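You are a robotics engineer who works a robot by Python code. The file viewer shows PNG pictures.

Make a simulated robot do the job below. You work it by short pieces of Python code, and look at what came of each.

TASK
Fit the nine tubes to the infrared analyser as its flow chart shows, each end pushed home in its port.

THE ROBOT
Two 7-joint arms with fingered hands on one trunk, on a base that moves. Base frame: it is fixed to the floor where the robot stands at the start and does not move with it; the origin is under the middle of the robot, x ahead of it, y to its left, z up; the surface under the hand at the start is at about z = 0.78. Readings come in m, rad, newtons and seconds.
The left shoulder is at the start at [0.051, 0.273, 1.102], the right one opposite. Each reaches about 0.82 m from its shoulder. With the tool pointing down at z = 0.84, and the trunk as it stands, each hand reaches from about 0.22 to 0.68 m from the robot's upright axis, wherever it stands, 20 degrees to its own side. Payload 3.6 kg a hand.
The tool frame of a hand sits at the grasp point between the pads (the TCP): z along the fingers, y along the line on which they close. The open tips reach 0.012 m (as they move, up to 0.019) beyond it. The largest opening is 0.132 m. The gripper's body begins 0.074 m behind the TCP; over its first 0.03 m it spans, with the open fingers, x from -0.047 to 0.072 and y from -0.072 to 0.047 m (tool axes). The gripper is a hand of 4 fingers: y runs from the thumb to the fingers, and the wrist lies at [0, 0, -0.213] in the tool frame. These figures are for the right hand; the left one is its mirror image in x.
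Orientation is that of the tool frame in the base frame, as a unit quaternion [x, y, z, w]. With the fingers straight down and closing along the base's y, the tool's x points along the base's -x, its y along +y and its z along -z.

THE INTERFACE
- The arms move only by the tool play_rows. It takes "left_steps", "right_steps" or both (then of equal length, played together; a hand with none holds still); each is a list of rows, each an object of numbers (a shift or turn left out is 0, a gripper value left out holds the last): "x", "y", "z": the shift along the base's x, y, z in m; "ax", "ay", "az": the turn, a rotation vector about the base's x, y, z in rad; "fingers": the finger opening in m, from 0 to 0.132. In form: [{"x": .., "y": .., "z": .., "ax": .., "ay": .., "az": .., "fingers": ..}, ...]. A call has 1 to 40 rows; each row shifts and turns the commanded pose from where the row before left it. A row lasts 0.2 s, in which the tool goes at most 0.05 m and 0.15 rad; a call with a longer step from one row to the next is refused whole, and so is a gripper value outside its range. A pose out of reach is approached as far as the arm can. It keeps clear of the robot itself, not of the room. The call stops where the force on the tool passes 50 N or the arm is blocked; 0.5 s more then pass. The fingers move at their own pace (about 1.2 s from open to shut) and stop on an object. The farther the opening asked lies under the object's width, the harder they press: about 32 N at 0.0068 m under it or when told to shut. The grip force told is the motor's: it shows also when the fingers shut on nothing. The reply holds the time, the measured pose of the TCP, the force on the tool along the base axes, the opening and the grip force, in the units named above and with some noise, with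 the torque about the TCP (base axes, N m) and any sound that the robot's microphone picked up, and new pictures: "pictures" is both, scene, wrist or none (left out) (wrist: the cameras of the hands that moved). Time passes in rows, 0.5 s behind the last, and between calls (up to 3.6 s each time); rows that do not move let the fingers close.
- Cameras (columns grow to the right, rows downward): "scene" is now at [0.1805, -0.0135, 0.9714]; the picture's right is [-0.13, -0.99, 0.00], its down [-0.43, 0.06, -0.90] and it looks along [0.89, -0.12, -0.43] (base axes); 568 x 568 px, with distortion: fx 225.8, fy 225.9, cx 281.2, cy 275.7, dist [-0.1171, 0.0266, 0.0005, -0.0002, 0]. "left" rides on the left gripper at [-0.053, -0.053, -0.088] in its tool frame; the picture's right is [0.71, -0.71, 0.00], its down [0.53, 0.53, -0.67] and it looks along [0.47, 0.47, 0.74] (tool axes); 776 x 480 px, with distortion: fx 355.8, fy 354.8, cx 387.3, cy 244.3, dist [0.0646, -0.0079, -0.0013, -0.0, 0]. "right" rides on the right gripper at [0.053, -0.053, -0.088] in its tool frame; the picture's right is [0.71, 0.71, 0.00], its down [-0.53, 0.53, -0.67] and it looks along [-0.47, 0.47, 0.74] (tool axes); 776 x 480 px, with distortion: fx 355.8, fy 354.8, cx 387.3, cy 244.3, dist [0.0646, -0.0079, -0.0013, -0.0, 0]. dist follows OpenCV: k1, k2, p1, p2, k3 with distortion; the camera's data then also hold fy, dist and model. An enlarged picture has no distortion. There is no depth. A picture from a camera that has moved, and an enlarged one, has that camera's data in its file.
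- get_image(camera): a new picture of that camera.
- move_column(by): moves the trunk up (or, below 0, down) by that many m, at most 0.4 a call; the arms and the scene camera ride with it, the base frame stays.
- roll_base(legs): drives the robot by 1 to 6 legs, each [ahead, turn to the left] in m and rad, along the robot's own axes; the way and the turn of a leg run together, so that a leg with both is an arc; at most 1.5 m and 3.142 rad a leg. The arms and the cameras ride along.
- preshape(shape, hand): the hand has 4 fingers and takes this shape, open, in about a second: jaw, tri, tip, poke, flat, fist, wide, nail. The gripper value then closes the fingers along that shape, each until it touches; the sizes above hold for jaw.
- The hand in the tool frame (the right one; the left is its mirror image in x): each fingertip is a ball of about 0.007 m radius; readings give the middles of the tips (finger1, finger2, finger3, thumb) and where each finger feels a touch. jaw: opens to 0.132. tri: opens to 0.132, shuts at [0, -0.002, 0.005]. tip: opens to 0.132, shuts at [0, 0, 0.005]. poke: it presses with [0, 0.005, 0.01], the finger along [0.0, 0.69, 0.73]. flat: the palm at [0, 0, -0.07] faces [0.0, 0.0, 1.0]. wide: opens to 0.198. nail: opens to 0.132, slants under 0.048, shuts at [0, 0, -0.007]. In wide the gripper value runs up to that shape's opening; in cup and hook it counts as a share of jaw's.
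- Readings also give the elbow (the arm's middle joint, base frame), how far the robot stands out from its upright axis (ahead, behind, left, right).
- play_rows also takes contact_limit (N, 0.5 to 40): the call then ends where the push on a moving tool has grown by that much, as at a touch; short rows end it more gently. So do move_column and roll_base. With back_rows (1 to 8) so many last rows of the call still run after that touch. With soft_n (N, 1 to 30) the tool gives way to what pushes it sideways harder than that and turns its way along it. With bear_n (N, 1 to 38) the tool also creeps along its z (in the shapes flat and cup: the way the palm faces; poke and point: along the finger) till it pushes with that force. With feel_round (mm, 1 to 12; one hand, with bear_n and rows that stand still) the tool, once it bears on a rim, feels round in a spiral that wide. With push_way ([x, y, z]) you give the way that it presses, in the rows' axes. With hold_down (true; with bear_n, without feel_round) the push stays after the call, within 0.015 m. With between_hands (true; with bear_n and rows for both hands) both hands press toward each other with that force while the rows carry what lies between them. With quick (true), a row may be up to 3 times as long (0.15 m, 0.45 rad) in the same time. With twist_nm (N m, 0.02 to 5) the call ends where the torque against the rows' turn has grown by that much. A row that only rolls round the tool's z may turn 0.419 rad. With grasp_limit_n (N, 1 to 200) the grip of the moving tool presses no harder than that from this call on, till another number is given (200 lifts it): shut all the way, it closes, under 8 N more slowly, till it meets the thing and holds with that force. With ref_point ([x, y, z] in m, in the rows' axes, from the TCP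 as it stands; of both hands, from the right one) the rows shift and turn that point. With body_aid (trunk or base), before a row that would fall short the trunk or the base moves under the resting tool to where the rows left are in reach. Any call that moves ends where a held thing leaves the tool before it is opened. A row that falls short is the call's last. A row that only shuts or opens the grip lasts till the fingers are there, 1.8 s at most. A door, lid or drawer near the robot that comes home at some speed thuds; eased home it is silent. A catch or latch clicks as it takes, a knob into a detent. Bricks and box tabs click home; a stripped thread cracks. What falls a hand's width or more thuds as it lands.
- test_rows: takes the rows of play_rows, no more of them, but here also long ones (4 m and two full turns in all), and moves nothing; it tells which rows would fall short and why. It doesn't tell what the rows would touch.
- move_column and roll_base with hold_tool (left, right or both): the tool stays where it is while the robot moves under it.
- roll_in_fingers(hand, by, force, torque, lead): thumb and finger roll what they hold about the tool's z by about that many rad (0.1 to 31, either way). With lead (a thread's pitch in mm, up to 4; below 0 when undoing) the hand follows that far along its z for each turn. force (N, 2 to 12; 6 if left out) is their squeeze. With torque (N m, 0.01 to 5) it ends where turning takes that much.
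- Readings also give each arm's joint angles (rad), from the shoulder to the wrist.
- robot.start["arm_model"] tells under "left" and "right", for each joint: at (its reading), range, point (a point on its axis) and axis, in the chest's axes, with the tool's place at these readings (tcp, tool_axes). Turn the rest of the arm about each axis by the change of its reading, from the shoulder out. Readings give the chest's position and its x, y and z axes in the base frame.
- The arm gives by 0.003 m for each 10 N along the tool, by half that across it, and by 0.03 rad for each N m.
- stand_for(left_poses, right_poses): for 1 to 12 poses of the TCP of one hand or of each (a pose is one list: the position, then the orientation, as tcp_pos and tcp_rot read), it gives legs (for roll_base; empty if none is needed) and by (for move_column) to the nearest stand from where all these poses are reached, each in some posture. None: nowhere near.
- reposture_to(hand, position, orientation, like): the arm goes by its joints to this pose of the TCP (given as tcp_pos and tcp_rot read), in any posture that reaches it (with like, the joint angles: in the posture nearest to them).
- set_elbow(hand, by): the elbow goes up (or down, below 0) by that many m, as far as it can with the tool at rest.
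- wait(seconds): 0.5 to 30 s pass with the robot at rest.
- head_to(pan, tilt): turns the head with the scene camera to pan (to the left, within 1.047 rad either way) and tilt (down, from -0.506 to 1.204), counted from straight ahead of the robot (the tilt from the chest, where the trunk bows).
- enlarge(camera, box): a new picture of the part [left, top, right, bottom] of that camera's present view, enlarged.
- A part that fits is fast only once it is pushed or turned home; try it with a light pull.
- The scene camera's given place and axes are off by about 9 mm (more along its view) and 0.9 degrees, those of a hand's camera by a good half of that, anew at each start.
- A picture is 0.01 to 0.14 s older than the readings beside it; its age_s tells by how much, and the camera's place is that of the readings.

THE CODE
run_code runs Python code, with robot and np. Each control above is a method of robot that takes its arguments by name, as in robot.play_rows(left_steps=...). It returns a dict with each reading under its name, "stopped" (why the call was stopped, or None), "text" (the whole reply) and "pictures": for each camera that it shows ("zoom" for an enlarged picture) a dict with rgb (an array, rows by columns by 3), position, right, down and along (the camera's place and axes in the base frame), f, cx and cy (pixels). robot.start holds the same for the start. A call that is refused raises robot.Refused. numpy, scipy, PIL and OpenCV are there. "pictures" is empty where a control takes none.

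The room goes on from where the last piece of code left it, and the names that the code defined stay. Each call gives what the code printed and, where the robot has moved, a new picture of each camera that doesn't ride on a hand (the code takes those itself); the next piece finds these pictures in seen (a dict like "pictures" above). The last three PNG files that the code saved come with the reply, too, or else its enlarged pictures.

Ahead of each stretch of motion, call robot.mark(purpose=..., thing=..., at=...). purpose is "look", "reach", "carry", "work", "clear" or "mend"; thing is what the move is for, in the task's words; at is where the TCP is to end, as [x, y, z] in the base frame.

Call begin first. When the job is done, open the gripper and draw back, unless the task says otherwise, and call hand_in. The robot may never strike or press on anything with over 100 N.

Request:
begin()

```text
The code runs in /workdir/runs/start0.
time: 0.0
left_tcp_pos: [0.4474, 0.1102, 1.2126]
left_tcp_rot: [0.0, 1.0, 0.0, -0.001]
left_ft_force: [-0.3, -0.4, -0.5]
left_torque: [-0.03, 0.0, -0.05]
left_finger_gap: 0.1318
left_gripper_force: 0.1
left_shape: jaw
left_fingertips: [[-0.0729, 0.0004, 0.005], [0.0003, 0.073, 0.0045], [0.0739, -0.0006, 0.0048], [-0.0002, -0.073, 0.0051]]
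left_joint angles: [2.199, 0.723, -1.25, 1.14, -1.051, 2.011, -0.524]
left_elbow: [0.2977, 0.3167, 1.2927]
right_tcp_pos: [0.3653, -0.2074, 1.2206]
right_tcp_rot: [0.0, 1.0, 0.0, 0.0]
right_ft_force: [-0.4, -0.6, 0.5]
right_torque: [-0.01, 0.02, 0.01]
right_finger_gap: 0.1317
right_gripper_force: 0.0
right_shape: jaw
right_fingertips: [[0.0723, 0.0001, 0.0055], [0.0001, 0.0718, 0.0054], [-0.0723, 0.0002, 0.0055], [-0.0002, -0.0732, 0.0046]]
right_joint angles: [2.225, 1.119, -1.234, 1.592, 2.278, -2.011, -0.41]
right_elbow: [0.2424, -0.4263, 1.2961]
trunk travel left (down, up): [-0.35, 0.326]
robot x, y, heading: [-0.0008, 0.0002, 0.0]
stands out: [0.528, 0.25, 0.386, 0.495]
chest position: [0.014, 0.0006, 1.0719]
chest axes: [[0.998, 0.0, -0.0635], [0.0, 1.0, 0.0], [0.0635, 0.0, 0.998]]
head pan, tilt: [-0.131, 0.447]
at 0 s; pictures: scene
```

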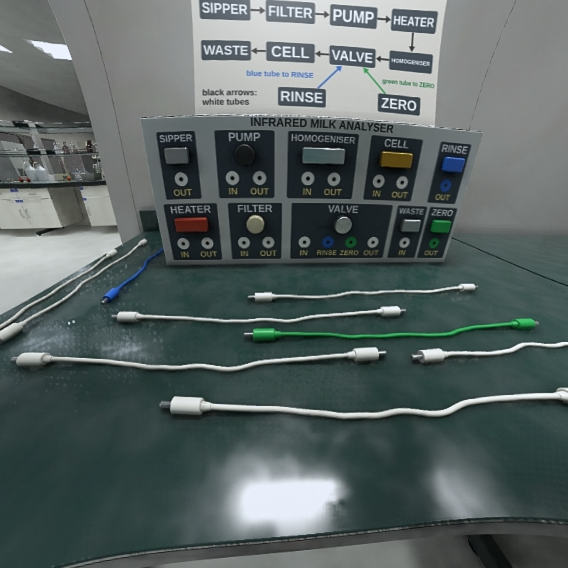

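```python
import json, os
from PIL import Image
print(robot.start.keys())
print({k:(v if k!='rgb' else v.shape) for k,v in robot.start['pictures']['scene'].items()})
print(json.dumps(robot.start['arm_model'],default=str)[:3000])
r=robot.enlarge(camera='scene',box=[170,0,470,150]); Image.fromarray(r['pictures']['zoom']['rgb']).save('a.png')
print({k:(v if k!='rgb' else v.shape) for k,v in r['pictures']['zoom'].items()})
r=robot.enlarge(camera='scene',box=[130,100,320,290]); Image.fromarray(r['pictures']['zoom']['rgb']).save('b.png')
r=robot.enlarge(camera='scene',box=[295,100,485,290]); Image.fromarray(r['pictures']['zoom']['rgb']).save('c.png')
print(r['text'])
```

```text
dict_keys(['stopped', 'text', 'time', 'left_tcp_pos', 'left_tcp_rot', 'left_ft_force', 'left_torque', 'left_finger_gap', 'left_gripper_force', 'left_shape', 'left_fingertips', 'left_joint angles', 'left_elbow', 'right_tcp_pos', 'right_tcp_rot', 'right_ft_force', 'right_torque', 'right_finger_gap', 'right_gripper_force', 'right_shape', 'right_fingertips', 'right_joint angles', 'right_elbow', 'trunk travel left (down, up)', 'robot x, y, heading', 'stands out', 'chest position', 'chest axes', 'head pan, tilt', 'pictures', 'arm_model'])
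{'position': array([ 0.1805, -0.0135,  0.9714]), 'right': array([-1.301e-01, -9.915e-01,  1.000e-04]), 'down': array([-0.4286,  0.0561, -0.9017]), 'along': array([ 0.8941, -0.1174, -0.4323]), 'f': 225.8, 'cx': 281.2, 'cy': 275.7, 'fy': 225.9, 'dist': array([-0.1171,  0.0266,  0.0005, -0.0002,  0.    ]), 'model': 'radial', 'age_s': 0.034, 'rgb': (568, 568, 3)}
{"left": {"at": [2.19946, 0.72326, -1.24878, 1.13918, -1.05121, 2.01097, -0.5243], "range": [[-1.15192, 2.96706], [-0.40143, 2.56563], [-2.56563, 2.56563], [0.03491, 2.51327], [-2.86234, 2.86234], [-2.00713, 2.00713], [-3.00197, 3.00197]], "point": [[0.0189, 0.2146, 0.0015], [0.0352, 0.2732, 0.032], [0.1041, 0.2951, 0.0913], [0.2688, 0.3179, 0.2359], [0.326, 0.2638, 0.292], [0.4092, 0.1104, 0.381], [0.4127, 0.1104, 0.3261]], "axis": [[0.0003, -0.9553, -0.2955], [-0.5888, -0.239, 0.7722], [-0.7369, -0.2339, -0.6343], [0.6636, -0.0715, -0.7446], [-0.4253, 0.7829, -0.4542], [0.8637, 0.501, 0.0548], [-0.0634, 0.0002, 0.998]], "slides": [false, false, false, false, false, false, false], "tcp": [0.4228, 0.1104, 0.1685], "tool_axes": [[-0.998, -0.0004, -0.0634], [-0.0004, 1.0, -0.0002], [0.0634, -0.0002, -0.998]]}, "right": {"at": [2.22512, 1.11911, -1.2336, 1.59209, 2.27713, -2.01114, -0.41103], "range": [[-1.15192, 2.96706], [-0.40143, 2.56563], [-2.56563, 2.56563], [0.03491, 2.51327], [-2.86234, 2.86234], [-2.00713, 2.00713], [-3.00197, 3.00197]], "point": [[0.0189, -0.2146, 0.0015], [0.0349, -0.273, 0.0324], [0.0855, -0.3269, 0.0898], [0.2138, -0.4286, 0.2372], [0.2605, -0.3685, 0.2967], [0.3259, -0.2061, 0.3845], [0.3293, -0.2061, 0.3296]], "axis": [[-0.0003, -0.9553, 0.2955], [0.6093, -0.2345, -0.7575], [0.5413, -0.5751, 0.6134], [-0.7667, -0.0381, 0.6409], [0.3336, 0.8293, 0.4483], [0.9149, -0.3994, 0.0581], [0.0634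, 0.0, -0.998]], "slides": [false, false, false, false, false, false, false], "tcp": [0.3393, -0.2061, 0.172], "tool_axes": [[-0.998, -0.0001, -0.0634], [-0.0001, 1.0, 0.0], [0.0634, 0.0, -0.998]]}}
{'position': array([ 0.1805, -0.0135,  0.9714]), 'right': array([-1.301e-01, -9.915e-01,  1.000e-04]), 'down': array([-0.4286,  0.0561, -0.9017]), 'along': array([ 0.8941, -0.1174, -0.4323]), 'f': 372.3, 'cx': 210.4, 'cy': 555.5, 'age_s': 0.034, 'rgb': (568, 568, 3)}
2.58 times; it has an f, cx and cy of its own
at 0 s; pictures: a.png, b.png, c.png
```

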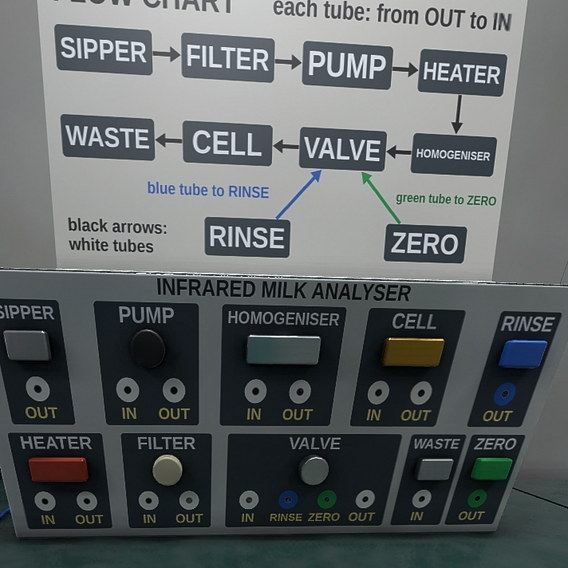

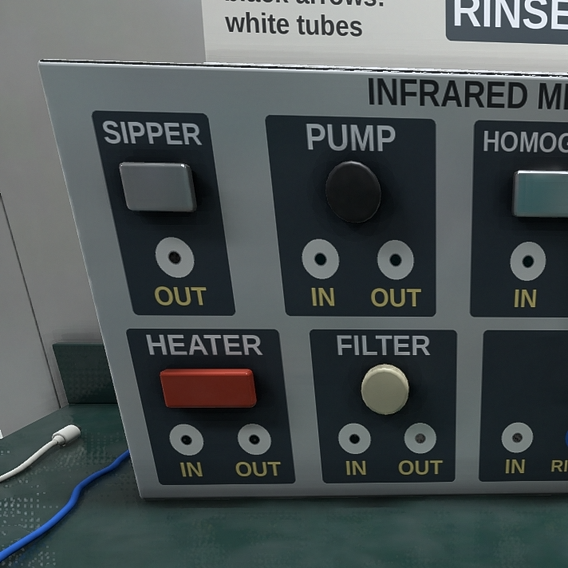

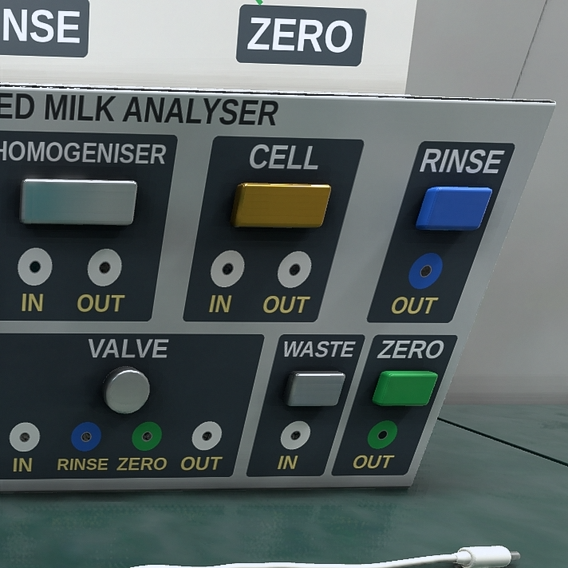

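```python
rl=robot.get_image(camera='left'); rr=robot.get_image(camera='right'); rs=robot.get_image(camera='scene')
PL0=rl['pictures']['left'];PR0=rr['pictures']['right'];PS0=rs['pictures']['scene']
Image.fromarray(PL0['rgb']).save('a.png');Image.fromarray(PR0['rgb']).save('b.png')
Image.fromarray(PS0['rgb']).resize((1136,1136),Image.LANCZOS).save('c.png')
for P in (PL0,PR0): print({k:v for k,v in P.items() if k!='rgb'})
```

```text
{'position': array([0.5008, 0.0584, 1.3009]), 'right': array([-0.7064, -0.7078,  0.0012]), 'down': array([-0.526 ,  0.526 ,  0.6683]), 'along': array([-0.4736,  0.4714, -0.7438]), 'f': 355.8, 'cx': 387.3, 'cy': 244.3, 'fy': 354.8, 'dist': array([ 0.0646, -0.0079, -0.0013, -0.    ,  0.    ]), 'model': 'radial', 'age_s': 0.031}
{'position': array([ 0.3114, -0.26  ,  1.3086]), 'right': array([-0.7083,  0.7059,  0.0013]), 'down': array([0.5267, 0.5271, 0.6668]), 'along': array([ 0.4701,  0.4729, -0.7453]), 'f': 355.8, 'cx': 387.3, 'cy': 244.3, 'fy': 354.8, 'dist': array([ 0.0646, -0.0079, -0.0013, -0.    ,  0.    ]), 'model': 'radial', 'age_s': 0.016}
at 0 s; pictures: a.png, b.png, c.png
```

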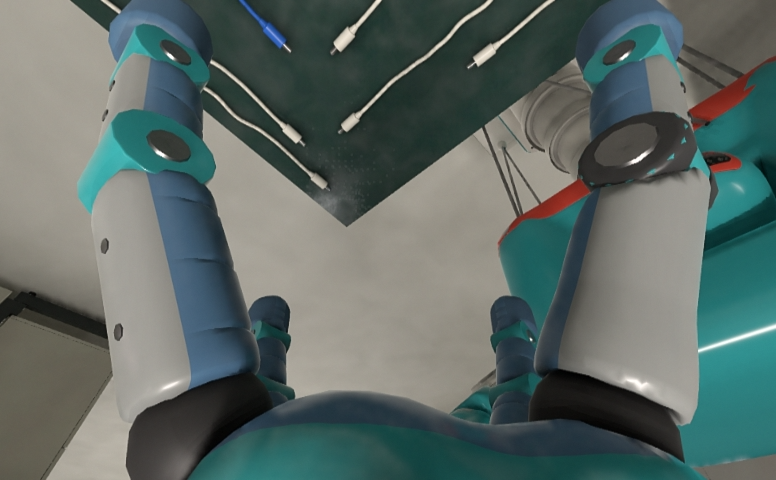

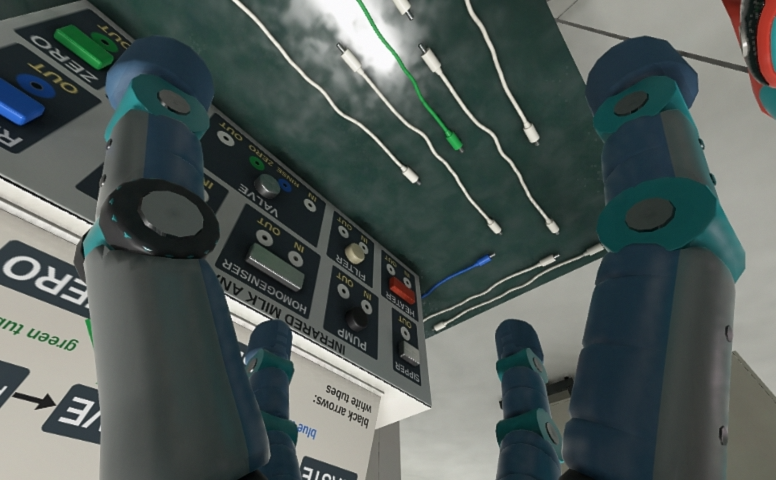

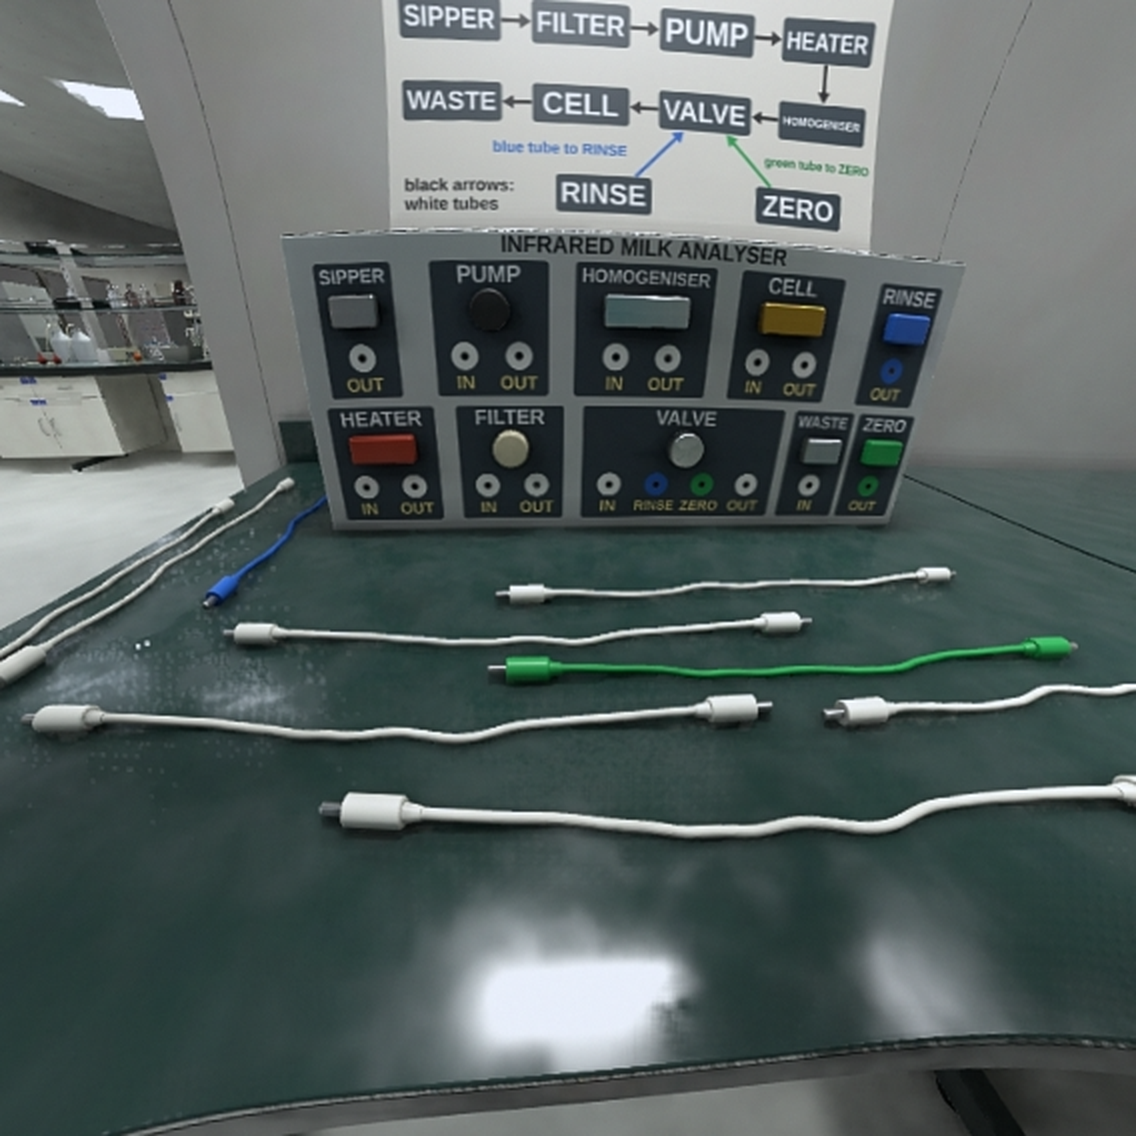

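```python
import cv2
from scipy.spatial.transform import Rotation as Rot
def Kd(P):
    K=np.array([[P['f'],0,P['cx']],[0,P.get('fy',P['f']),P['cy']],[0,0,1.]])
    d=np.array(P['dist'],float) if 'dist' in P and P['dist'] is not None else np.zeros(5)
    return K,d
def Rc(P):
    M=np.stack([P['right'],P['down'],P['along']],1).astype(float)
    U,_,Vt=np.linalg.svd(M); return U@Vt
def ray(P,uv):
    K,d=Kd(P)
    p=cv2.undistortPointsIter(np.array([[uv]],float),K,d,None,None,(cv2.TERM_CRITERIA_COUNT|cv2.TERM_CRITERIA_EPS,100,1e-10))[0,0]
    v=Rc(P)@np.array([p[0],p[1],1.]); return np.array(P['position'],float),v/np.linalg.norm(v)
def onz(P,uv,z):
    o,v=ray(P,uv); return o+v*(z-o[2])/v[2]
def onplane(P,uv,p0,n):
    o,v=ray(P,uv); return o+v*((np.array(p0)-o)@n)/(v@n)
def proj(P,X):
    K,d=Kd(P); X=np.atleast_2d(np.array(X,float))
    Xc=(X-P['position'])@Rc(P)
    uv,_=cv2.projectPoints(Xc,np.zeros(3),np.zeros(3),K,d); return uv[:,0] if len(X)>1 else uv[0,0]
def tri(obs):
    A=np.zeros((3,3));b=np.zeros(3);L=[]
    for P,uv in obs:
        o,v=ray(P,uv);M=np.eye(3)-np.outer(v,v);A+=M;b+=M@o;L.append((o,M))
    X=np.linalg.solve(A,b); return X,[float(np.linalg.norm(M@(X-o))) for o,M in L]
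def zoom(cam,box,name=None):
    r=robot.enlarge(camera=cam,box=[int(b) for b in box]);P=r['pictures']['zoom']
    if name: Image.fromarray(P['rgb']).save(name)
    return P
def crop(P,box,s,name,grid=None):
    im=Image.fromarray(P['rgb']).crop(box).resize((int((box[2]-box[0])*s),int((box[3]-box[1])*s)),Image.LANCZOS); im.save(name)
np.set_printoptions(precision=4,suppress=True,linewidth=160)
Z1=zoom('scene',[140,360,240,460],'a.png')
Z2=zoom('right',[210,130,430,350],'b.png')
Z3=zoom('right',[320,10,620,270],'c.png')
for Z in (Z1,Z2,Z3): print(Z['rgb'].shape,Z['f'],Z['cx'],Z['cy'])
```

```text
(568, 568, 3) 1066.3 756.5 -405.9
(481, 776, 3) 781.1 532.8 249.5
(481, 776, 3) 674.0 236.5 432.1
at 0 s; pictures: a.png, b.png, c.png
```

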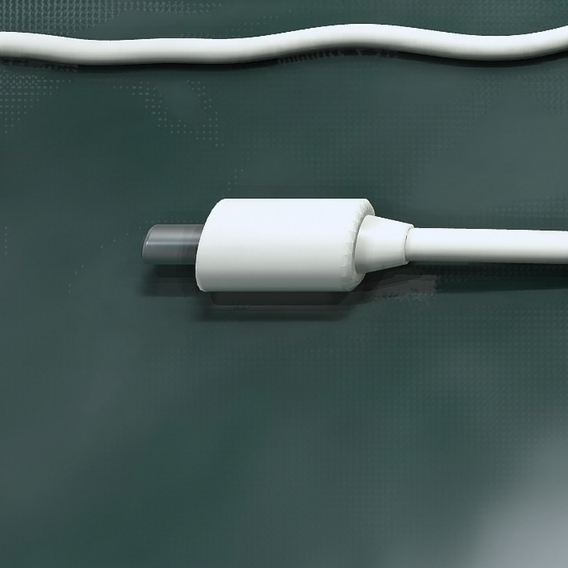

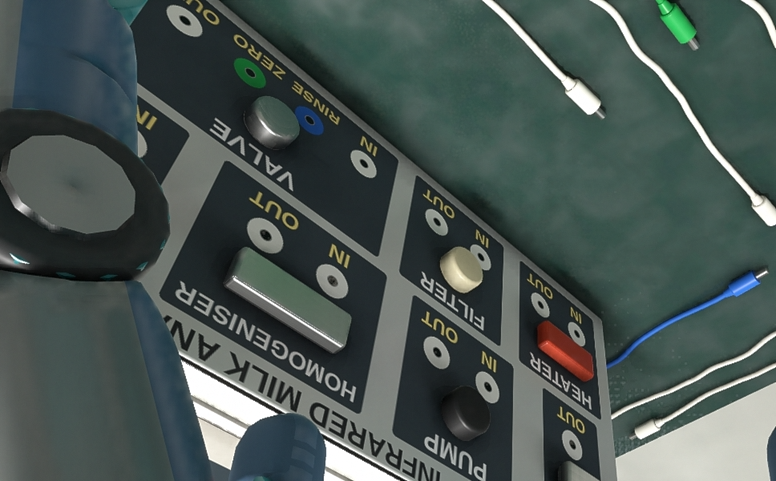

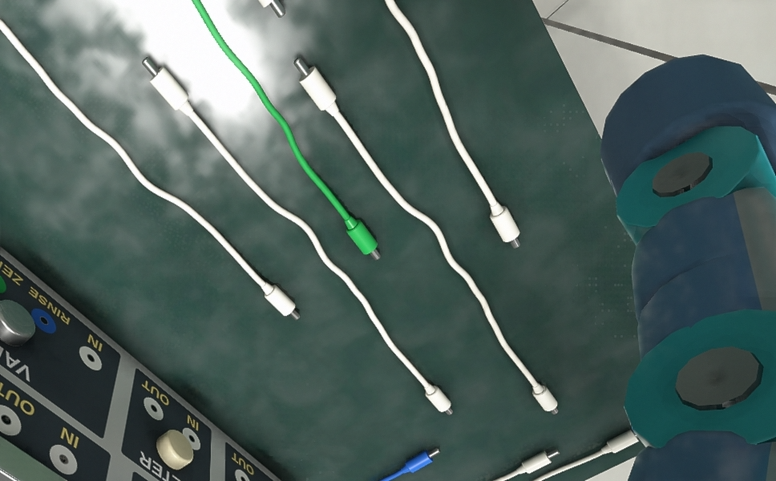

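```python
sp={'SIP_OUT':(362,358),'PUMP_IN':(464,356),'PUMP_OUT':(518,356),'HOM_IN':(615,357),'HOM_OUT':(667,358),'CELL_IN':(757,362),'CELL_OUT':(803,364),'RINSE_OUT':(890,370),'HEAT_IN':(366,487),'HEAT_OUT':(414,486),'FIL_IN':(487,485),'FIL_OUT':(536,485),'V_IN':(608,484),'V_RINSE':(655,484),'V_ZERO':(701,484),'V_OUT':(745,484),'WASTE_IN':(807,485),'ZERO_OUT':(867,486)}
sp={k:(v[0]/2-0.25,v[1]/2-0.25) for k,v in sp.items()}
rp={'SIP_OUT':(572,444),'PUMP_IN':(487,386),'PUMP_OUT':(436,352),'HOM_IN':(332,281),'HOM_OUT':(265,235),'HEAT_IN':(576,334),'HEAT_OUT':(540,304),'FIL_OUT':(436,221),'V_IN':(363,164),'V_RINSE':(309,120),'V_ZERO':(250,73),'V_OUT':(184,20)}
for k in rp:
    X,e=tri([(PS0,sp[k]),(Z2,rp[k])]); print(k,X,np.round(e,4))
# plug tips
pl={'T1L':((329,810),(514,243)),'T2L':((27,720),(554,411)),'T2R':((770,708),(301,62)),'GL':((491,672),(377,256)),'T4L':((226,632),(449,411)),'T4R':((810,625),(147,62)),'T5L':((499,597),(297,316)),'B':((207,604),(437,452))}
for k,(a,b) in pl.items():
    X,e=tri([(PS0,(a[0]/2-.25,a[1]/2-.25)),(Z3,b)]); print(k,X,np.round(e,4))
```

```text
SIP_OUT [0.6487 0.1188 0.9621] [0.0027 0.0027]
PUMP_IN [0.6421 0.0234 0.9616] [0.0043 0.0043]
PUMP_OUT [ 0.639  -0.0265  0.9613] [0.0053 0.0053]
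HOM_IN [ 0.6314 -0.1166  0.9613] [0.0074 0.0074]
HOM_OUT [ 0.6272 -0.1664  0.9613] [0.0081 0.0081]
HEAT_IN [0.6545 0.1373 0.8336] [0.0033 0.0033]
HEAT_OUT [0.6498 0.0862 0.8337] [0.0038 0.0038]
FIL_OUT [ 0.6406 -0.0402  0.8329] [0.0061 0.0061]
V_IN [ 0.635  -0.1152  0.8335] [0.0075 0.0075]
V_RINSE [ 0.6307 -0.1653  0.8333] [0.008 0.008]
V_ZERO [ 0.6266 -0.2151  0.8334] [0.0088 0.0088]
V_OUT [ 0.6231 -0.2652  0.833 ] [0.0089 0.0089]
T1L [0.3276 0.0882 0.7709] [0.0061 0.0061]
T2L [0.3952 0.29   0.7744] [0.0004 0.0004]
T2R [ 0.3566 -0.1487  0.7859] [0.0102 0.0102]
GL [0.4141 0.0091 0.7804] [0.0077 0.0077]
T4L [0.4697 0.2044 0.7821] [0.0019 0.0019]
T4R [ 0.432  -0.2249  0.7843] [0.0112 0.0112]
T5L [0.5001 0.0032 0.7846] [0.0076 0.0076]
B [0.5101 0.2419 0.7842] [0.0024 0.0024]
at 0 s; pictures: none, as the robot has not moved
```

```python
def zoom_at(cam,Pfull,X=None,uv=None,mag=6,name=None):
    if uv is None: uv=proj(Pfull,X)
    H,W=Pfull['rgb'].shape[:2]
    w=W/mag/2;h=H/mag/2
    u=min(max(uv[0],w),W-w);v=min(max(uv[1],h),H-h)
    return zoom(cam,[round(u-w),round(v-h),round(u+w),round(v+h)],name)
def xfer(Pa,uv,Pb):
    o,v=ray(Pa,uv); return proj(Pb,o+v)
def ring_fit(Z,uv,rad,dbg=None):
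    # radial edge search for the ring's outer edge (ring against dark plate)
    img=cv2.GaussianBlur(Z['rgb'].astype(np.float32),(0,0),1.0)
    val=img.max(2)
    x0,y0=int(uv[0]),int(uv[1]);R=int(rad*1.9)
    xa,ya=max(0,x0-R),max(0,y0-R)
    sub=val[ya:y0+R,xa:x0+R]
    yy,xx=np.mgrid[:sub.shape[0],:sub.shape[1]];rr=np.hypot(xx+xa-uv[0],yy+ya-uv[1])
    hi=np.percentile(sub[rr<rad*0.9],70);lo=np.percentile(sub[(rr>rad*1.1)&(rr<rad*1.8)],30)
    m=(sub>(hi+lo)/2).astype(np.uint8)
    cs,_=cv2.findContours(m,cv2.RETR_EXTERNAL,cv2.CHAIN_APPROX_NONE)
    best=None
    for c in cs:
        if len(c)<20: continue
        e=cv2.fitEllipse(c);d=np.hypot(e[0][0]+xa-uv[0],e[0][1]+ya-uv[1])
        fill=cv2.contourArea(c)/(np.pi*e[1][0]*e[1][1]/4+1e-9)
        if d<rad and max(e[1])>rad*1.2 and (best is None or d<best[0]): best=(d,e,c,fill)
    if best is None: return None
    d,e,c,fill=best
    pts=c[:,0].astype(float)-np.array(e[0]);a=np.radians(e[2]);q=pts@np.array([[np.cos(a),-np.sin(a)],[np.sin(a),np.cos(a)]])
    res=(np.hypot(q[:,0]/(e[1][0]/2),q[:,1]/(e[1][1]/2))-1)*np.mean(e[1])/2
    return dict(uv=(e[0][0]+xa,e[0][1]+ya),ax=e[1],ang=e[2],rms=float(res.std()))
def light(P): return {k:v for k,v in P.items() if k!='rgb'}
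S0obs={};tiles=[]
for k,uv in sp.items():
    Z=zoom_at('scene',PS0,uv=uv,mag=6)
    u=xfer(PS0,uv,Z)
    o,v=ray(PS0,uv);dep=(0.64-o[0])/v[0]*(v@PS0['along'])
    f=ring_fit(Z,u,Z['f']*0.0125/dep)
    print(k,np.round(u),Z['f'],f)
    if f: S0obs[k]=(light(Z),f['uv'])
    x,y=int(u[0]),int(u[1]);tiles.append(cv2.resize(Z['rgb'][y-70:y+70,x-70:x+70],(180,180)))
Image.fromarray(np.vstack([np.hstack(tiles[i*6:i*6+6]) for i in range(3)])).save('a.png')
Za=zoom_at('right',PR0,uv=(275,255),mag=4,name='b.png')
Zb=zoom_at('right',PR0,uv=(533,135),mag=6,name='c.png')
```

```text
SIP_OUT [302. 302.] 1172.4 {'uv': (303.27586364746094, 303.49340057373047), 'ax': (67.47186279296875, 82.81614685058594), 'ang': 140.92669677734375, 'rms': 0.302033617645456}
PUMP_IN [297. 300.] 1215.5 {'uv': (299.96372985839844, 301.24852752685547), 'ax': (71.59044647216797, 80.869140625), 'ang': 154.6720733642578, 'rms': 0.29605215940629254}
PUMP_OUT [291. 299.] 1235.4 {'uv': (295.02098846435547, 299.51331329345703), 'ax': (73.1939468383789, 79.46215057373047), 'ang': 166.39280700683594, 'rms': 0.28054601110175303}
HOM_IN [276. 296.] 1234.3 {'uv': (279.0209732055664, 296.64105224609375), 'ax': (70.95970153808594, 79.18222045898438), 'ang': 14.90740966796875, 'rms': 0.2944942222301011}
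HOM_OUT [270. 300.] 1214.4 {'uv': (273.9010009765625, 302.11853790283203), 'ax': (67.52413177490234, 78.11731719970703), 'ang': 26.583826065063477, 'rms': 0.28910090220866175}
CELL_IN [266. 302.] 1178.5 {'uv': (268.30802154541016, 303.31771087646484), 'ax': (61.86002731323242, 77.45265197753906), 'ang': 33.153656005859375, 'rms': 0.29110951428987397}
CELL_OUT [265. 301.] 1137.0 {'uv': (269.778377532959, 304.4551315307617), 'ax': (57.609161376953125, 76.11949920654297), 'ang': 35.982032775878906, 'rms': 0.30178368587220145}
RINSE_OUT [272. 298.] 1070.5 {'uv': (276.3790283203125, 301.2563056945801), 'ax': (51.0297966003418, 73.35350036621094), 'ang': 40.104896545410156, 'rms': 0.28675791529344086}
HEAT_IN [299. 291.] 1228.7 {'uv': (301.6744079589844, 292.4416275024414), 'ax': (58.70165252685547, 71.28193664550781), 'ang': 122.48617553710938, 'rms': 0.3005881890654937}
HEAT_OUT [296. 293.] 1267.8 {'uv': (300.0627670288086, 295.3775100708008), 'ax': (61.135658264160156, 70.99161529541016), 'ang': 116.78240203857422, 'rms': 0.3008435982073806}
FIL_IN [289. 289.] 1309.4 {'uv': (292.4484634399414, 290.0650329589844), 'ax': (64.93135833740234, 69.88654327392578), 'ang': 113.6751480102539, 'rms': 0.2762148835800906}
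FIL_OUT [287. 287.] 1320.9 {'uv': (290.27881622314453, 287.49171447753906), 'ax': (65.23961639404297, 68.4684829711914), 'ang': 94.59878540039062, 'rms': 0.27697821734832584}
V_IN [282. 291.] 1317.1 {'uv': (285.50977325439453, 292.58104705810547), 'ax': (63.64436721801758, 68.59598541259766), 'ang': 58.87554931640625, 'rms': 0.25109974207664126}
V_RINSE [275. 292.] 1301.9 {'uv': (278.06737518310547, 293.6694221496582), 'ax': (60.88231658935547, 68.33918762207031), 'ang': 53.52492904663086, 'rms': 0.28087845402398437}
V_ZERO [272. 293.] 1273.8 {'uv': (274.8994560241699, 295.1892395019531), 'ax': (57.32166290283203, 67.8638916015625), 'ang': 51.312049865722656, 'rms': 0.2876755376591622}
V_OUT [269. 294.] 1238.8 {'uv': (273.1435966491699, 296.6009979248047), 'ax': (54.20942306518555, 67.35125732421875), 'ang': 48.68739700317383, 'rms': 0.2918254381367328}
WASTE_IN [267. 291.] 1181.6 {'uv': (273.41537857055664, 293.16189193725586), 'ax': (49.25441360473633, 65.0933609008789), 'ang': 50.25080108642578, 'rms': 0.2775725282614684}
ZERO_OUT [266. 294.] 1123.8 {'uv': (269.05961990356445, 296.0426368713379), 'ax': (44.56487274169922, 62.65522766113281), 'ang': 50.96103286743164, 'rms': 0.27720322473545184}
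at 0 s; pictures: a.png, b.png, c.png
```

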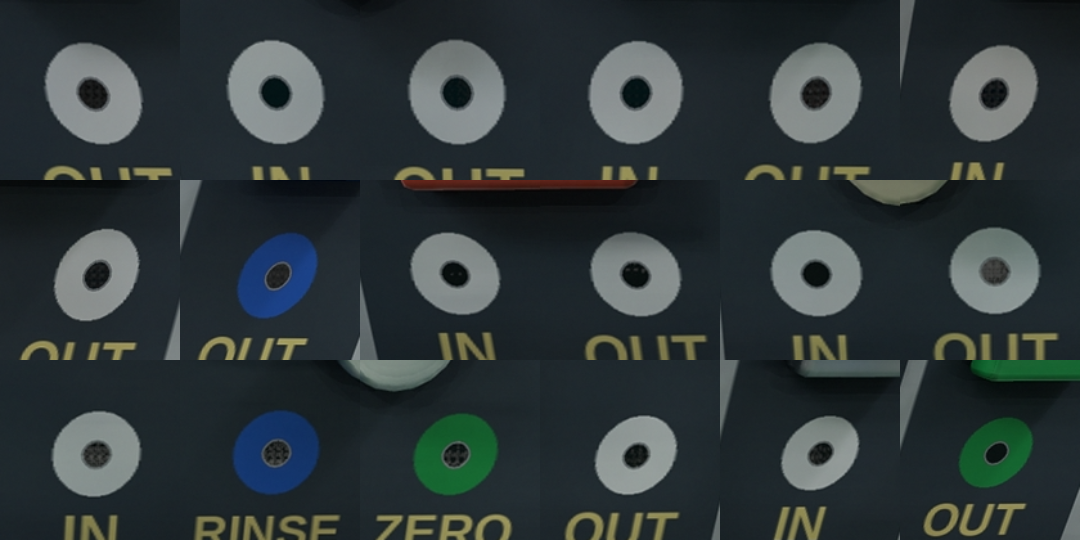

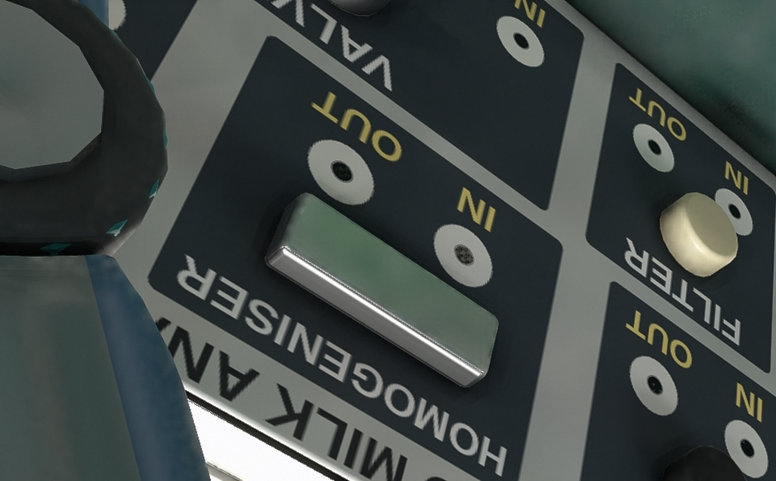

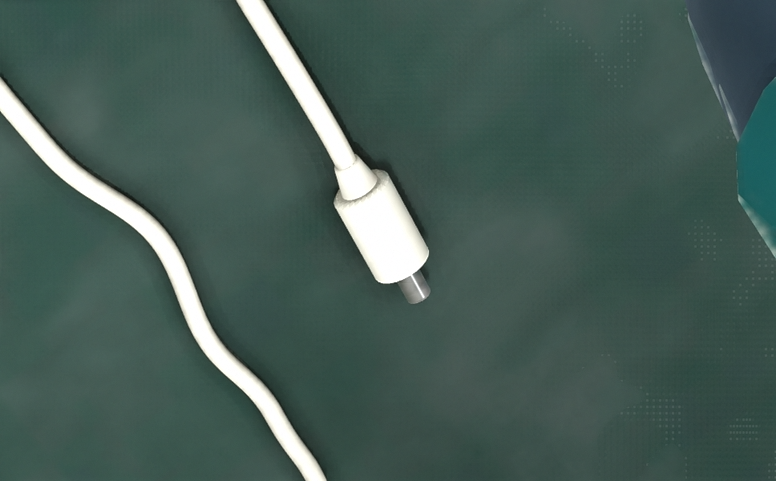

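```python
R0obs={};tiles=[]
rp2=dict(rp)
for k,uv in rp.items():
    uvf=xfer(Z2,uv,PR0)
    Z=zoom_at('right',PR0,uv=uvf,mag=6)
    u=xfer(PR0,uvf,Z)
    X,_=tri([(PS0,sp[k]),(Z2,rp[k])]);dep=(X-PR0['position'])@PR0['along']
    f=ring_fit(Z,u,Z['f']*0.0115/dep)
    print(k,np.round(u),Z['f'],f)
    if f and f['rms']<0.5: R0obs[k]=(light(Z),f['uv'])
for k,uvf in {'RINSE_OUT':(35,87)}.items():
    Z=zoom_at('right',PR0,uv=uvf,mag=6,name='c.png');u=xfer(PR0,uvf,Z)
    print(k,u,ring_fit(Z,u,Z['f']*0.0115/0.33))
# plug zooms
plug_scene={'T1L':(374,810),'T2L':(62,718),'T2R':(733,708),'GL':(527,670),'GR':(1050,648),'T3L':(863,711),'T4L':(254,633),'T4R':(781,623),'T5L':(526,594),'T5R':(934,574),'BN':(222,590),'T6N':(25,665),'T6F':(286,484),'T7F':(222,505)}
PZ={}
for k,uv in plug_scene.items(): PZ[('s',k)]=zoom_at('scene',PS0,uv=(uv[0]/2,uv[1]/2),mag=6)
plug_right={'T1L':(532,134),'T2L':(552,227),'T2R':(431,60),'GL':(454,142),'T4L':(494,227),'T4R':(351,60),'T5L':(410,175),'BN':(484,260),'T6N':(547,260),'T7N':(592,249),'T6F':(440,326),'T3L':(403,8)}
for k,uv in plug_right.items(): PZ[('r',k)]=zoom_at('right',PR0,uv=uv,mag=6)
plug_left={'BN':(275,36),'T4L':(344,39),'T2L':(350,122),'T1L':(484,55),'T6N':(292,134),'T7N':(318,180)}
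for k,uv in plug_left.items(): PZ[('l',k)]=zoom_at('left',PL0,uv=uv,mag=6)
def sheet(items,name,w=260,cols=5):
    ims=[]
    for lab,im in items:
        im=cv2.resize(im,(w,int(w*im.shape[0]/im.shape[1])),interpolation=cv2.INTER_AREA).copy();cv2.putText(im,str(lab),(3,14),0,0.5,(255,255,0),1);ims.append(im)
    h=max(i.shape[0] for i in ims);rows=(len(ims)+cols-1)//cols
    S=np.zeros((rows*h,cols*w,3),np.uint8)
    for i,im in enumerate(ims): S[(i//cols)*h:(i//cols)*h+im.shape[0],(i%cols)*w:(i%cols+1)*w]=im
    Image.fromarray(S).save(name)
sheet([(k,v['rgb']) for k,v in PZ.items() if k[0]=='s'],'a.png')
sheet([(k,v['rgb']) for k,v in PZ.items() if k[0]!='s'],'b.png',w=330,cols=4)
```

```text
SIP_OUT [386. 242.] 2147.9 {'uv': (386.2967224121094, 243.72840881347656), 'ax': (42.93659591674805, 88.29957580566406), 'ang': 154.33213806152344, 'rms': 0.37035664544285}
PUMP_IN [387. 244.] 2142.0 {'uv': (387.5105285644531, 246.38060760498047), 'ax': (51.62302780151367, 93.72640228271484), 'ang': 151.3590850830078, 'rms': 0.4814823237540052}
PUMP_OUT [387. 240.] 2134.6 {'uv': (388.8046188354492, 241.41390228271484), 'ax': (57.004573822021484, 96.8154525756836), 'ang': 148.44512939453125, 'rms': 0.32978316877109126}
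HOM_IN [384. 238.] 2135.7 {'uv': (384.2347183227539, 238.49331665039062), 'ax': (67.83234405517578, 106.85621643066406), 'ang': 140.72064208984375, 'rms': 0.346824558954825}
HOM_OUT [383. 238.] 2139.9 {'uv': (382.83335876464844, 239.26170349121094), 'ax': (73.85065460205078, 115.19241333007812), 'ang': 134.22042846679688, 'rms': 0.3770755520416554}
HEAT_IN [388. 239.] 2129.4 {'uv': (367.953800201416, 265.1817321777344), 'ax': (97.04376220703125, 115.86184692382812), 'ang': 126.17378997802734, 'rms': 12.478069548406015}
HEAT_OUT [388. 241.] 2135.7 {'uv': (388.9186325073242, 243.20779418945312), 'ax': (34.543357849121094, 75.70197296142578), 'ang': 148.0913543701172, 'rms': 0.3636609392366673}
FIL_OUT [387. 242.] 2134.6 {'uv': (388.5284881591797, 244.80260467529297), 'ax': (42.04943084716797, 83.92654418945312), 'ang': 143.07568359375, 'rms': 0.3552081872723823}
V_IN [387. 242.] 2139.9 {'uv': (387.51939392089844, 241.09983825683594), 'ax': (47.18107986450195, 90.9733657836914), 'ang': 138.89157104492188, 'rms': 0.3502527873378791}
V_RINSE [386. 240.] 2142.0 {'uv': (347.35350036621094, 246.2119903564453), 'ax': (100.12835693359375, 143.00958251953125), 'ang': 99.65518188476562, 'rms': 16.940743583073015}
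V_ZERO [384. 241.] 2144.2 {'uv': (383.068603515625, 240.13002014160156), 'ax': (53.470375061035156, 106.10066986083984), 'ang': 132.32643127441406, 'rms': 0.3701662909248834}
V_OUT [384. 240.] 2148.4 {'uv': (384.6121826171875, 241.72862243652344), 'ax': (56.944297790527344, 116.29776000976562), 'ang': 129.27317810058594, 'rms': 0.36259323030131435}
RINSE_OUT [223.4777 246.8422] {'uv': (228.41018676757812, 239.95443725585938), 'ax': (99.89376831054688, 221.66928100585938), 'ang': 115.31756591796875, 'rms': 0.5605057837794163}
at 0 s; pictures: c.png, a.png, b.png
```

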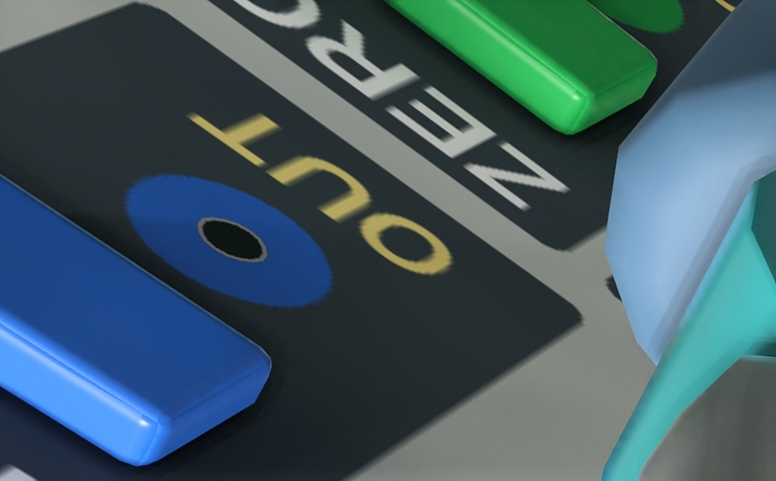

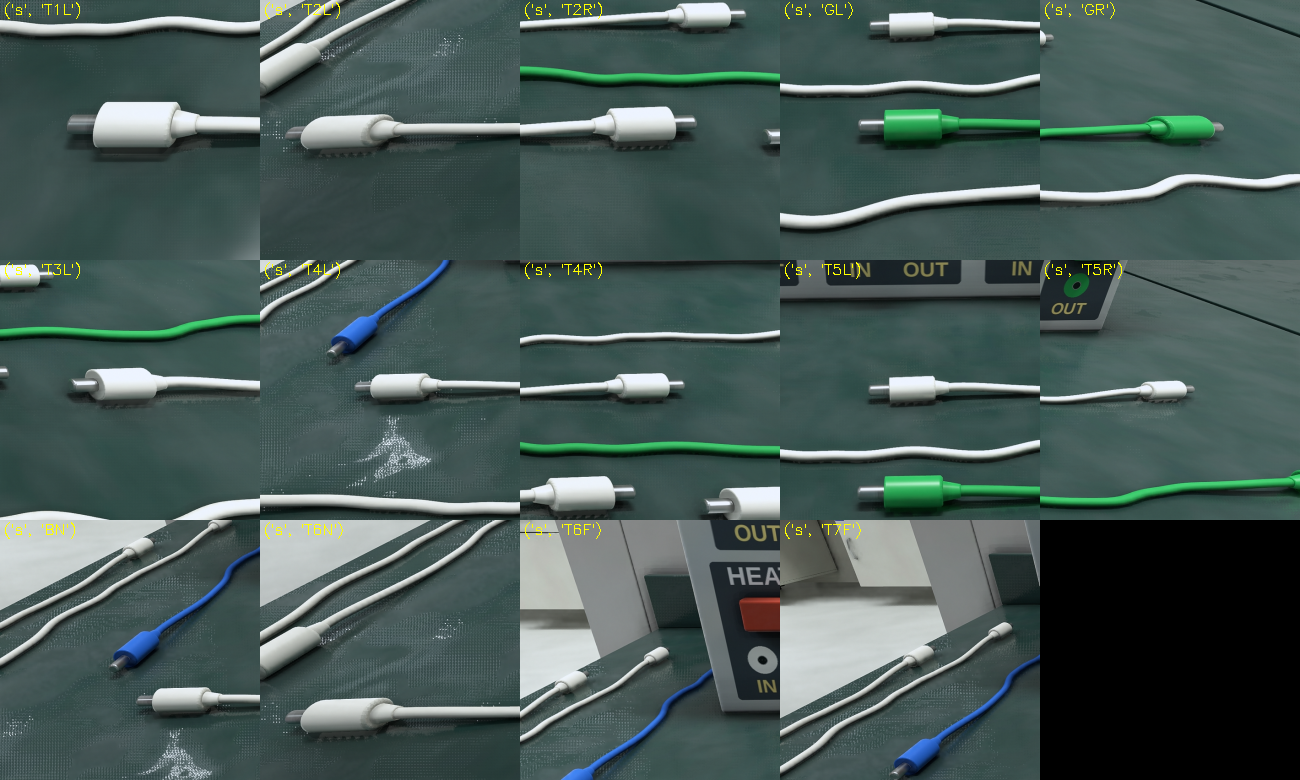

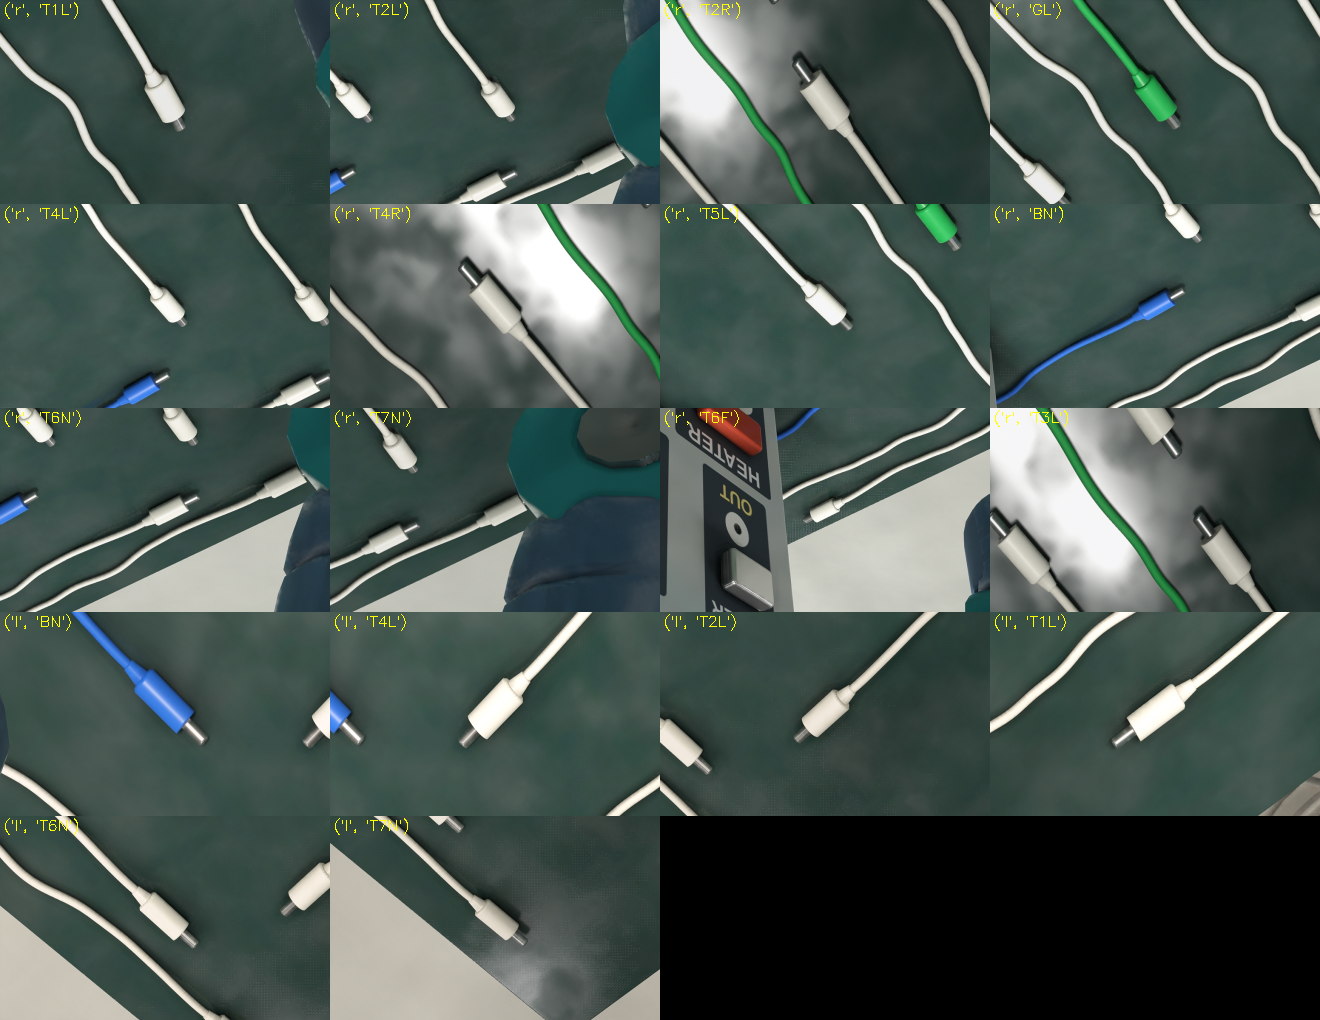

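```python
from scipy.optimize import least_squares
from scipy.ndimage import map_coordinates
DIM=dict(R=0.009,Lb=0.030,r=0.0038,Lp=0.012,R1=0.0055,R2=0.0038,Lr=0.009)
def dvec(yaw,pit): return np.array([np.cos(yaw)*np.cos(pit),np.sin(yaw)*np.cos(pit),np.sin(pit)])
def basis(d):
    a=np.cross([0,0,1.],d)
    if np.linalg.norm(a)<1e-3: a=np.array([0,1.,0])
    a/=np.linalg.norm(a);return a,np.cross(d,a)
def pproj(P,X):
    if P.get('dist') is not None: return np.atleast_2d(proj(P,X))
    Xc=(np.atleast_2d(X)-P['position'])@Rc(P)
    return np.stack([Xc[:,0]/Xc[:,2]*P['f']+P['cx'],Xc[:,1]/Xc[:,2]*P.get('fy',P['f'])+P['cy']],1)
def model_pts(o,d,S,D):
    # S rows: part, t(0..1), phi
    a,b=basis(d);part=S[:,0];t=S[:,1];phi=S[:,2]
    s=np.where(part==0,-t*D['Lb'],np.where(part==1,t*D['Lp'],-D['Lb']-t*D['Lr']))
    r=np.where(part==0,D['R'],np.where(part==1,D['r'],D['R1']+(D['R2']-D['R1'])*t))
    return o+np.outer(s,d)+np.outer(r*np.cos(phi),a)+np.outer(r*np.sin(phi),b)
def outline(P,o,d,D,step=5):
    ph=np.linspace(0,2*np.pi,90,endpoint=False);H=[]
    for part in range(3):
        S=np.array([[part,t,p] for t in (0,1) for p in ph]);uv=pproj(P,model_pts(o,d,S,D))
        idx=cv2.convexHull(uv.astype(np.float32),returnPoints=False)[:,0];H.append((S[idx],uv[idx]))
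    out=[]
    for part,(S,uv) in enumerate(H):
        c=uv.mean(0);acc=step
        for i in range(len(uv)):
            j=(i+1)%len(uv);e=uv[j]-uv[i];L=np.linalg.norm(e)
            if L<1e-6: continue
            n=np.array([e[1],-e[0]])/L
            if n@(uv[i]-c)<0:n=-n
            side=S[i,1]!=S[j,1]
            if side: fr=np.linspace(0.08,0.92,max(2,int(L/step)))
            else:
                acc+=L
                if acc<step: continue
                acc=0;fr=[0.]
                if part==2 or (part==1 and S[i,1]==0): continue
            for f in fr:
                p=uv[i]+f*e
                if any(cv2.pointPolygonTest(H[q][1].astype(np.float32),(float(p[0]),float(p[1])),True)>-2 for q in range(3) if q!=part): continue
                out.append([part,S[i,1]+f*(S[j,1]-S[i,1]),S[i,2],n[0],n[1],side])
    return np.array(out),H
def plugness(rgb,col):
    im=cv2.GaussianBlur(rgb.astype(np.float32),(0,0),1.0)
    r,g,b=im[...,0],im[...,1],im[...,2]
    if col=='w': body=im.min(2)
    elif col=='g': body=1.5*(g-0.5*(r+b))
    else: body=1.5*(b-0.5*(r+g))
    return body,im
def edges(P,F,o,d,D,w,step=5,mask=None):
    O,H=outline(P,o,d,D,step)
    uv=pproj(P,model_pts(o,d,O[:,:3],D));n=O[:,3:5];ts=np.arange(-w-1,w+1.01,0.5)
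    X=uv[:,None,:]+ts[None,:,None]*n[:,None,:]
    body,im=F
    pb=map_coordinates(body,[X[...,1],X[...,0]],order=1,mode='nearest')
    gb=-(pb[:,4:]-pb[:,:-4])/2
    pc=np.stack([map_coordinates(im[...,c],[X[...,1],X[...,0]],order=1,mode='nearest') for c in range(3)],-1)
    gc=np.linalg.norm(pc[:,4:]-pc[:,:-4],axis=-1)/2/1.7
    g=np.where((O[:,0]==1)[:,None],gc,gb);tm=ts[2:-2]
    gw=g*np.exp(-0.5*(tm/(w*1.2))**2)
    i=np.clip(gw.argmax(1),1,len(tm)-2);k=np.arange(len(i))
    a,b,c=g[k,i-1],g[k,i],g[k,i+1];off=np.clip(0.5*(a-c)/np.minimum(a-2*b+c,-1e-6),-1,1)
    E=uv+(tm[i]+0.5*off)[:,None]*n
    Hh,Ww=body.shape
    ok=(b>4)&(uv[:,0]>3)&(uv[:,0]<Ww-4)&(uv[:,1]>3)&(uv[:,1]<Hh-4)
    if mask is not None: ok&=~mask[np.clip(uv[:,1].astype(int),0,Hh-1),np.clip(uv[:,0].astype(int),0,Ww-1)]
    wt=np.clip(b/15,0,1)*np.where(O[:,0]==1,0.5,1.0)
    return O[ok],E[ok],wt[ok]
def draw_plug(P,o,d,D,E=None):
    im=P['rgb'].copy();O,H=outline(P,o,d,D)
    for S,uv in H: cv2.polylines(im,[np.round(uv*8).astype(np.int32)],True,(255,0,0),1,cv2.LINE_AA,3)
    if E is not None:
        for e in E: cv2.circle(im,(int(round(e[0])),int(round(e[1]))),1,(255,255,0),-1)
    return im
def fit_plug(views,col,x0,pose,prior=None,ws=(20,14,9,6,4,3),D=DIM,dimkeys=(),masks=None):
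    # pose(x)->(o,d); prior(x)->residuals
    Fs=[plugness(P['rgb'],col) for P in views];n=len(x0);x=np.r_[x0,[D[k] for k in dimkeys]]
    mk=lambda x:{**D,**dict(zip(dimkeys,x[n:]))}
    for w in ws:
        o,d=pose(x[:n]);Es=[edges(P,F,o,d,mk(x),w,mask=None if masks is None else masks[i]) for i,(P,F) in enumerate(zip(views,Fs))]
        sc=max(0.7,w/5)
        def res(x):
            o,d=pose(x[:n]);R=[]
            for P,(O,E,wt) in zip(views,Es):
                if len(O)==0: continue
                e=((pproj(P,model_pts(o,d,O[:,:3],mk(x)))-E)*O[:,3:5]).sum(1)
                R.append(wt*np.sign(e)*sc*np.sqrt(np.log1p((e/sc)**2)))
            if prior is not None: R.append(prior(x[:n]))
            return np.concatenate(R)
        s=least_squares(res,x,x_scale='jac',diff_step=None,max_nfev=30);x=s.x
    o,d=pose(x[:n]);errs=[np.abs(((pproj(P,model_pts(o,d,O[:,:3],mk(x)))-E)*O[:,3:5]).sum(1)) if len(O) else np.array([9.]) for P,(O,E,wt) in zip(views,Es)]
    return dict(x=x,o=o,d=d,D=mk(x),Es=Es,med=[round(float(np.median(e)),2) for e in errs],inl=[round(float((e<1.5).mean()),2) for e in errs],J=s.jac)
ZT=0.78
def table_pose(x): return np.array([x[0],x[1],ZT+0.009]),dvec(x[2],0)
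Z=PZ[('s','T1L')]
c=onz(PS0,(374/2,810/2),0.789);print(c)
d=dvec(np.radians(85),0)
f=fit_plug([Z],'w',np.r_[(c+0.015*d)[:2],np.radians(85)],table_pose,dimkeys=('R','Lb','r','Lp','R1','R2'),ws=(25,20,14,9,6,4,3))
print(f['x'],f['med'],f['inl']);Image.fromarray(draw_plug(Z,f['o'],f['d'],f['D'],f['Es'][0][1])).save('a.png')
Z=PZ[('s','GL')];c=onz(PS0,(527/2,670/2),0.789)
f=fit_plug([Z],'g',np.r_[(c+0.015*d)[:2],np.radians(85)],table_pose,dimkeys=('R','Lb','r','Lp','R1','R2'),ws=(25,20,14,9,6,4,3))
print(f['x'],f['med'],f['inl']);Image.fromarray(draw_plug(Z,f['o'],f['d'],f['D'],f['Es'][0][1])).save('b.png')
Z=PZ[('l','T1L')];c=onz(PL0,(484,55),0.789)
f=fit_plug([Z],'w',np.r_[(c+0.015*d)[:2],np.radians(85)],table_pose,dimkeys=('R','Lb','r','Lp','R1','R2'),ws=(25,20,14,9,6,4,3))
print(f['x'],f['med'],f['inl']);Image.fromarray(draw_plug(Z,f['o'],f['d'],f['D'],f['Es'][0][1])).save('c.png')
```

```text
[0.3093 0.0526 0.789 ]
[0.3104 0.0645 1.4404 0.0069 0.025  0.0029 0.0112 0.0046 0.0029] [0.05] [1.0]
Traceback (most recent call last):
  File "code7", line 103, in <module>
    f=fit_plug([Z],'g',np.r_[(c+0.015*d)[:2],np.radians(85)],table_pose,dimkeys=('R','Lb','r','Lp','R1','R2'),ws=(25,20,14,9,6,4,3))
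  File "code7", line 92, in fit_plug
    s=least_squares(res,x,x_scale='jac',diff_step=None,max_nfev=30);x=s.x
  File "code7", line 91, in res
    return np.concatenate(R)
           ~~~~~~~~~~~~~~^^^
ValueError: need at least one array to concatenate
at 0 s; pictures: a.png
```

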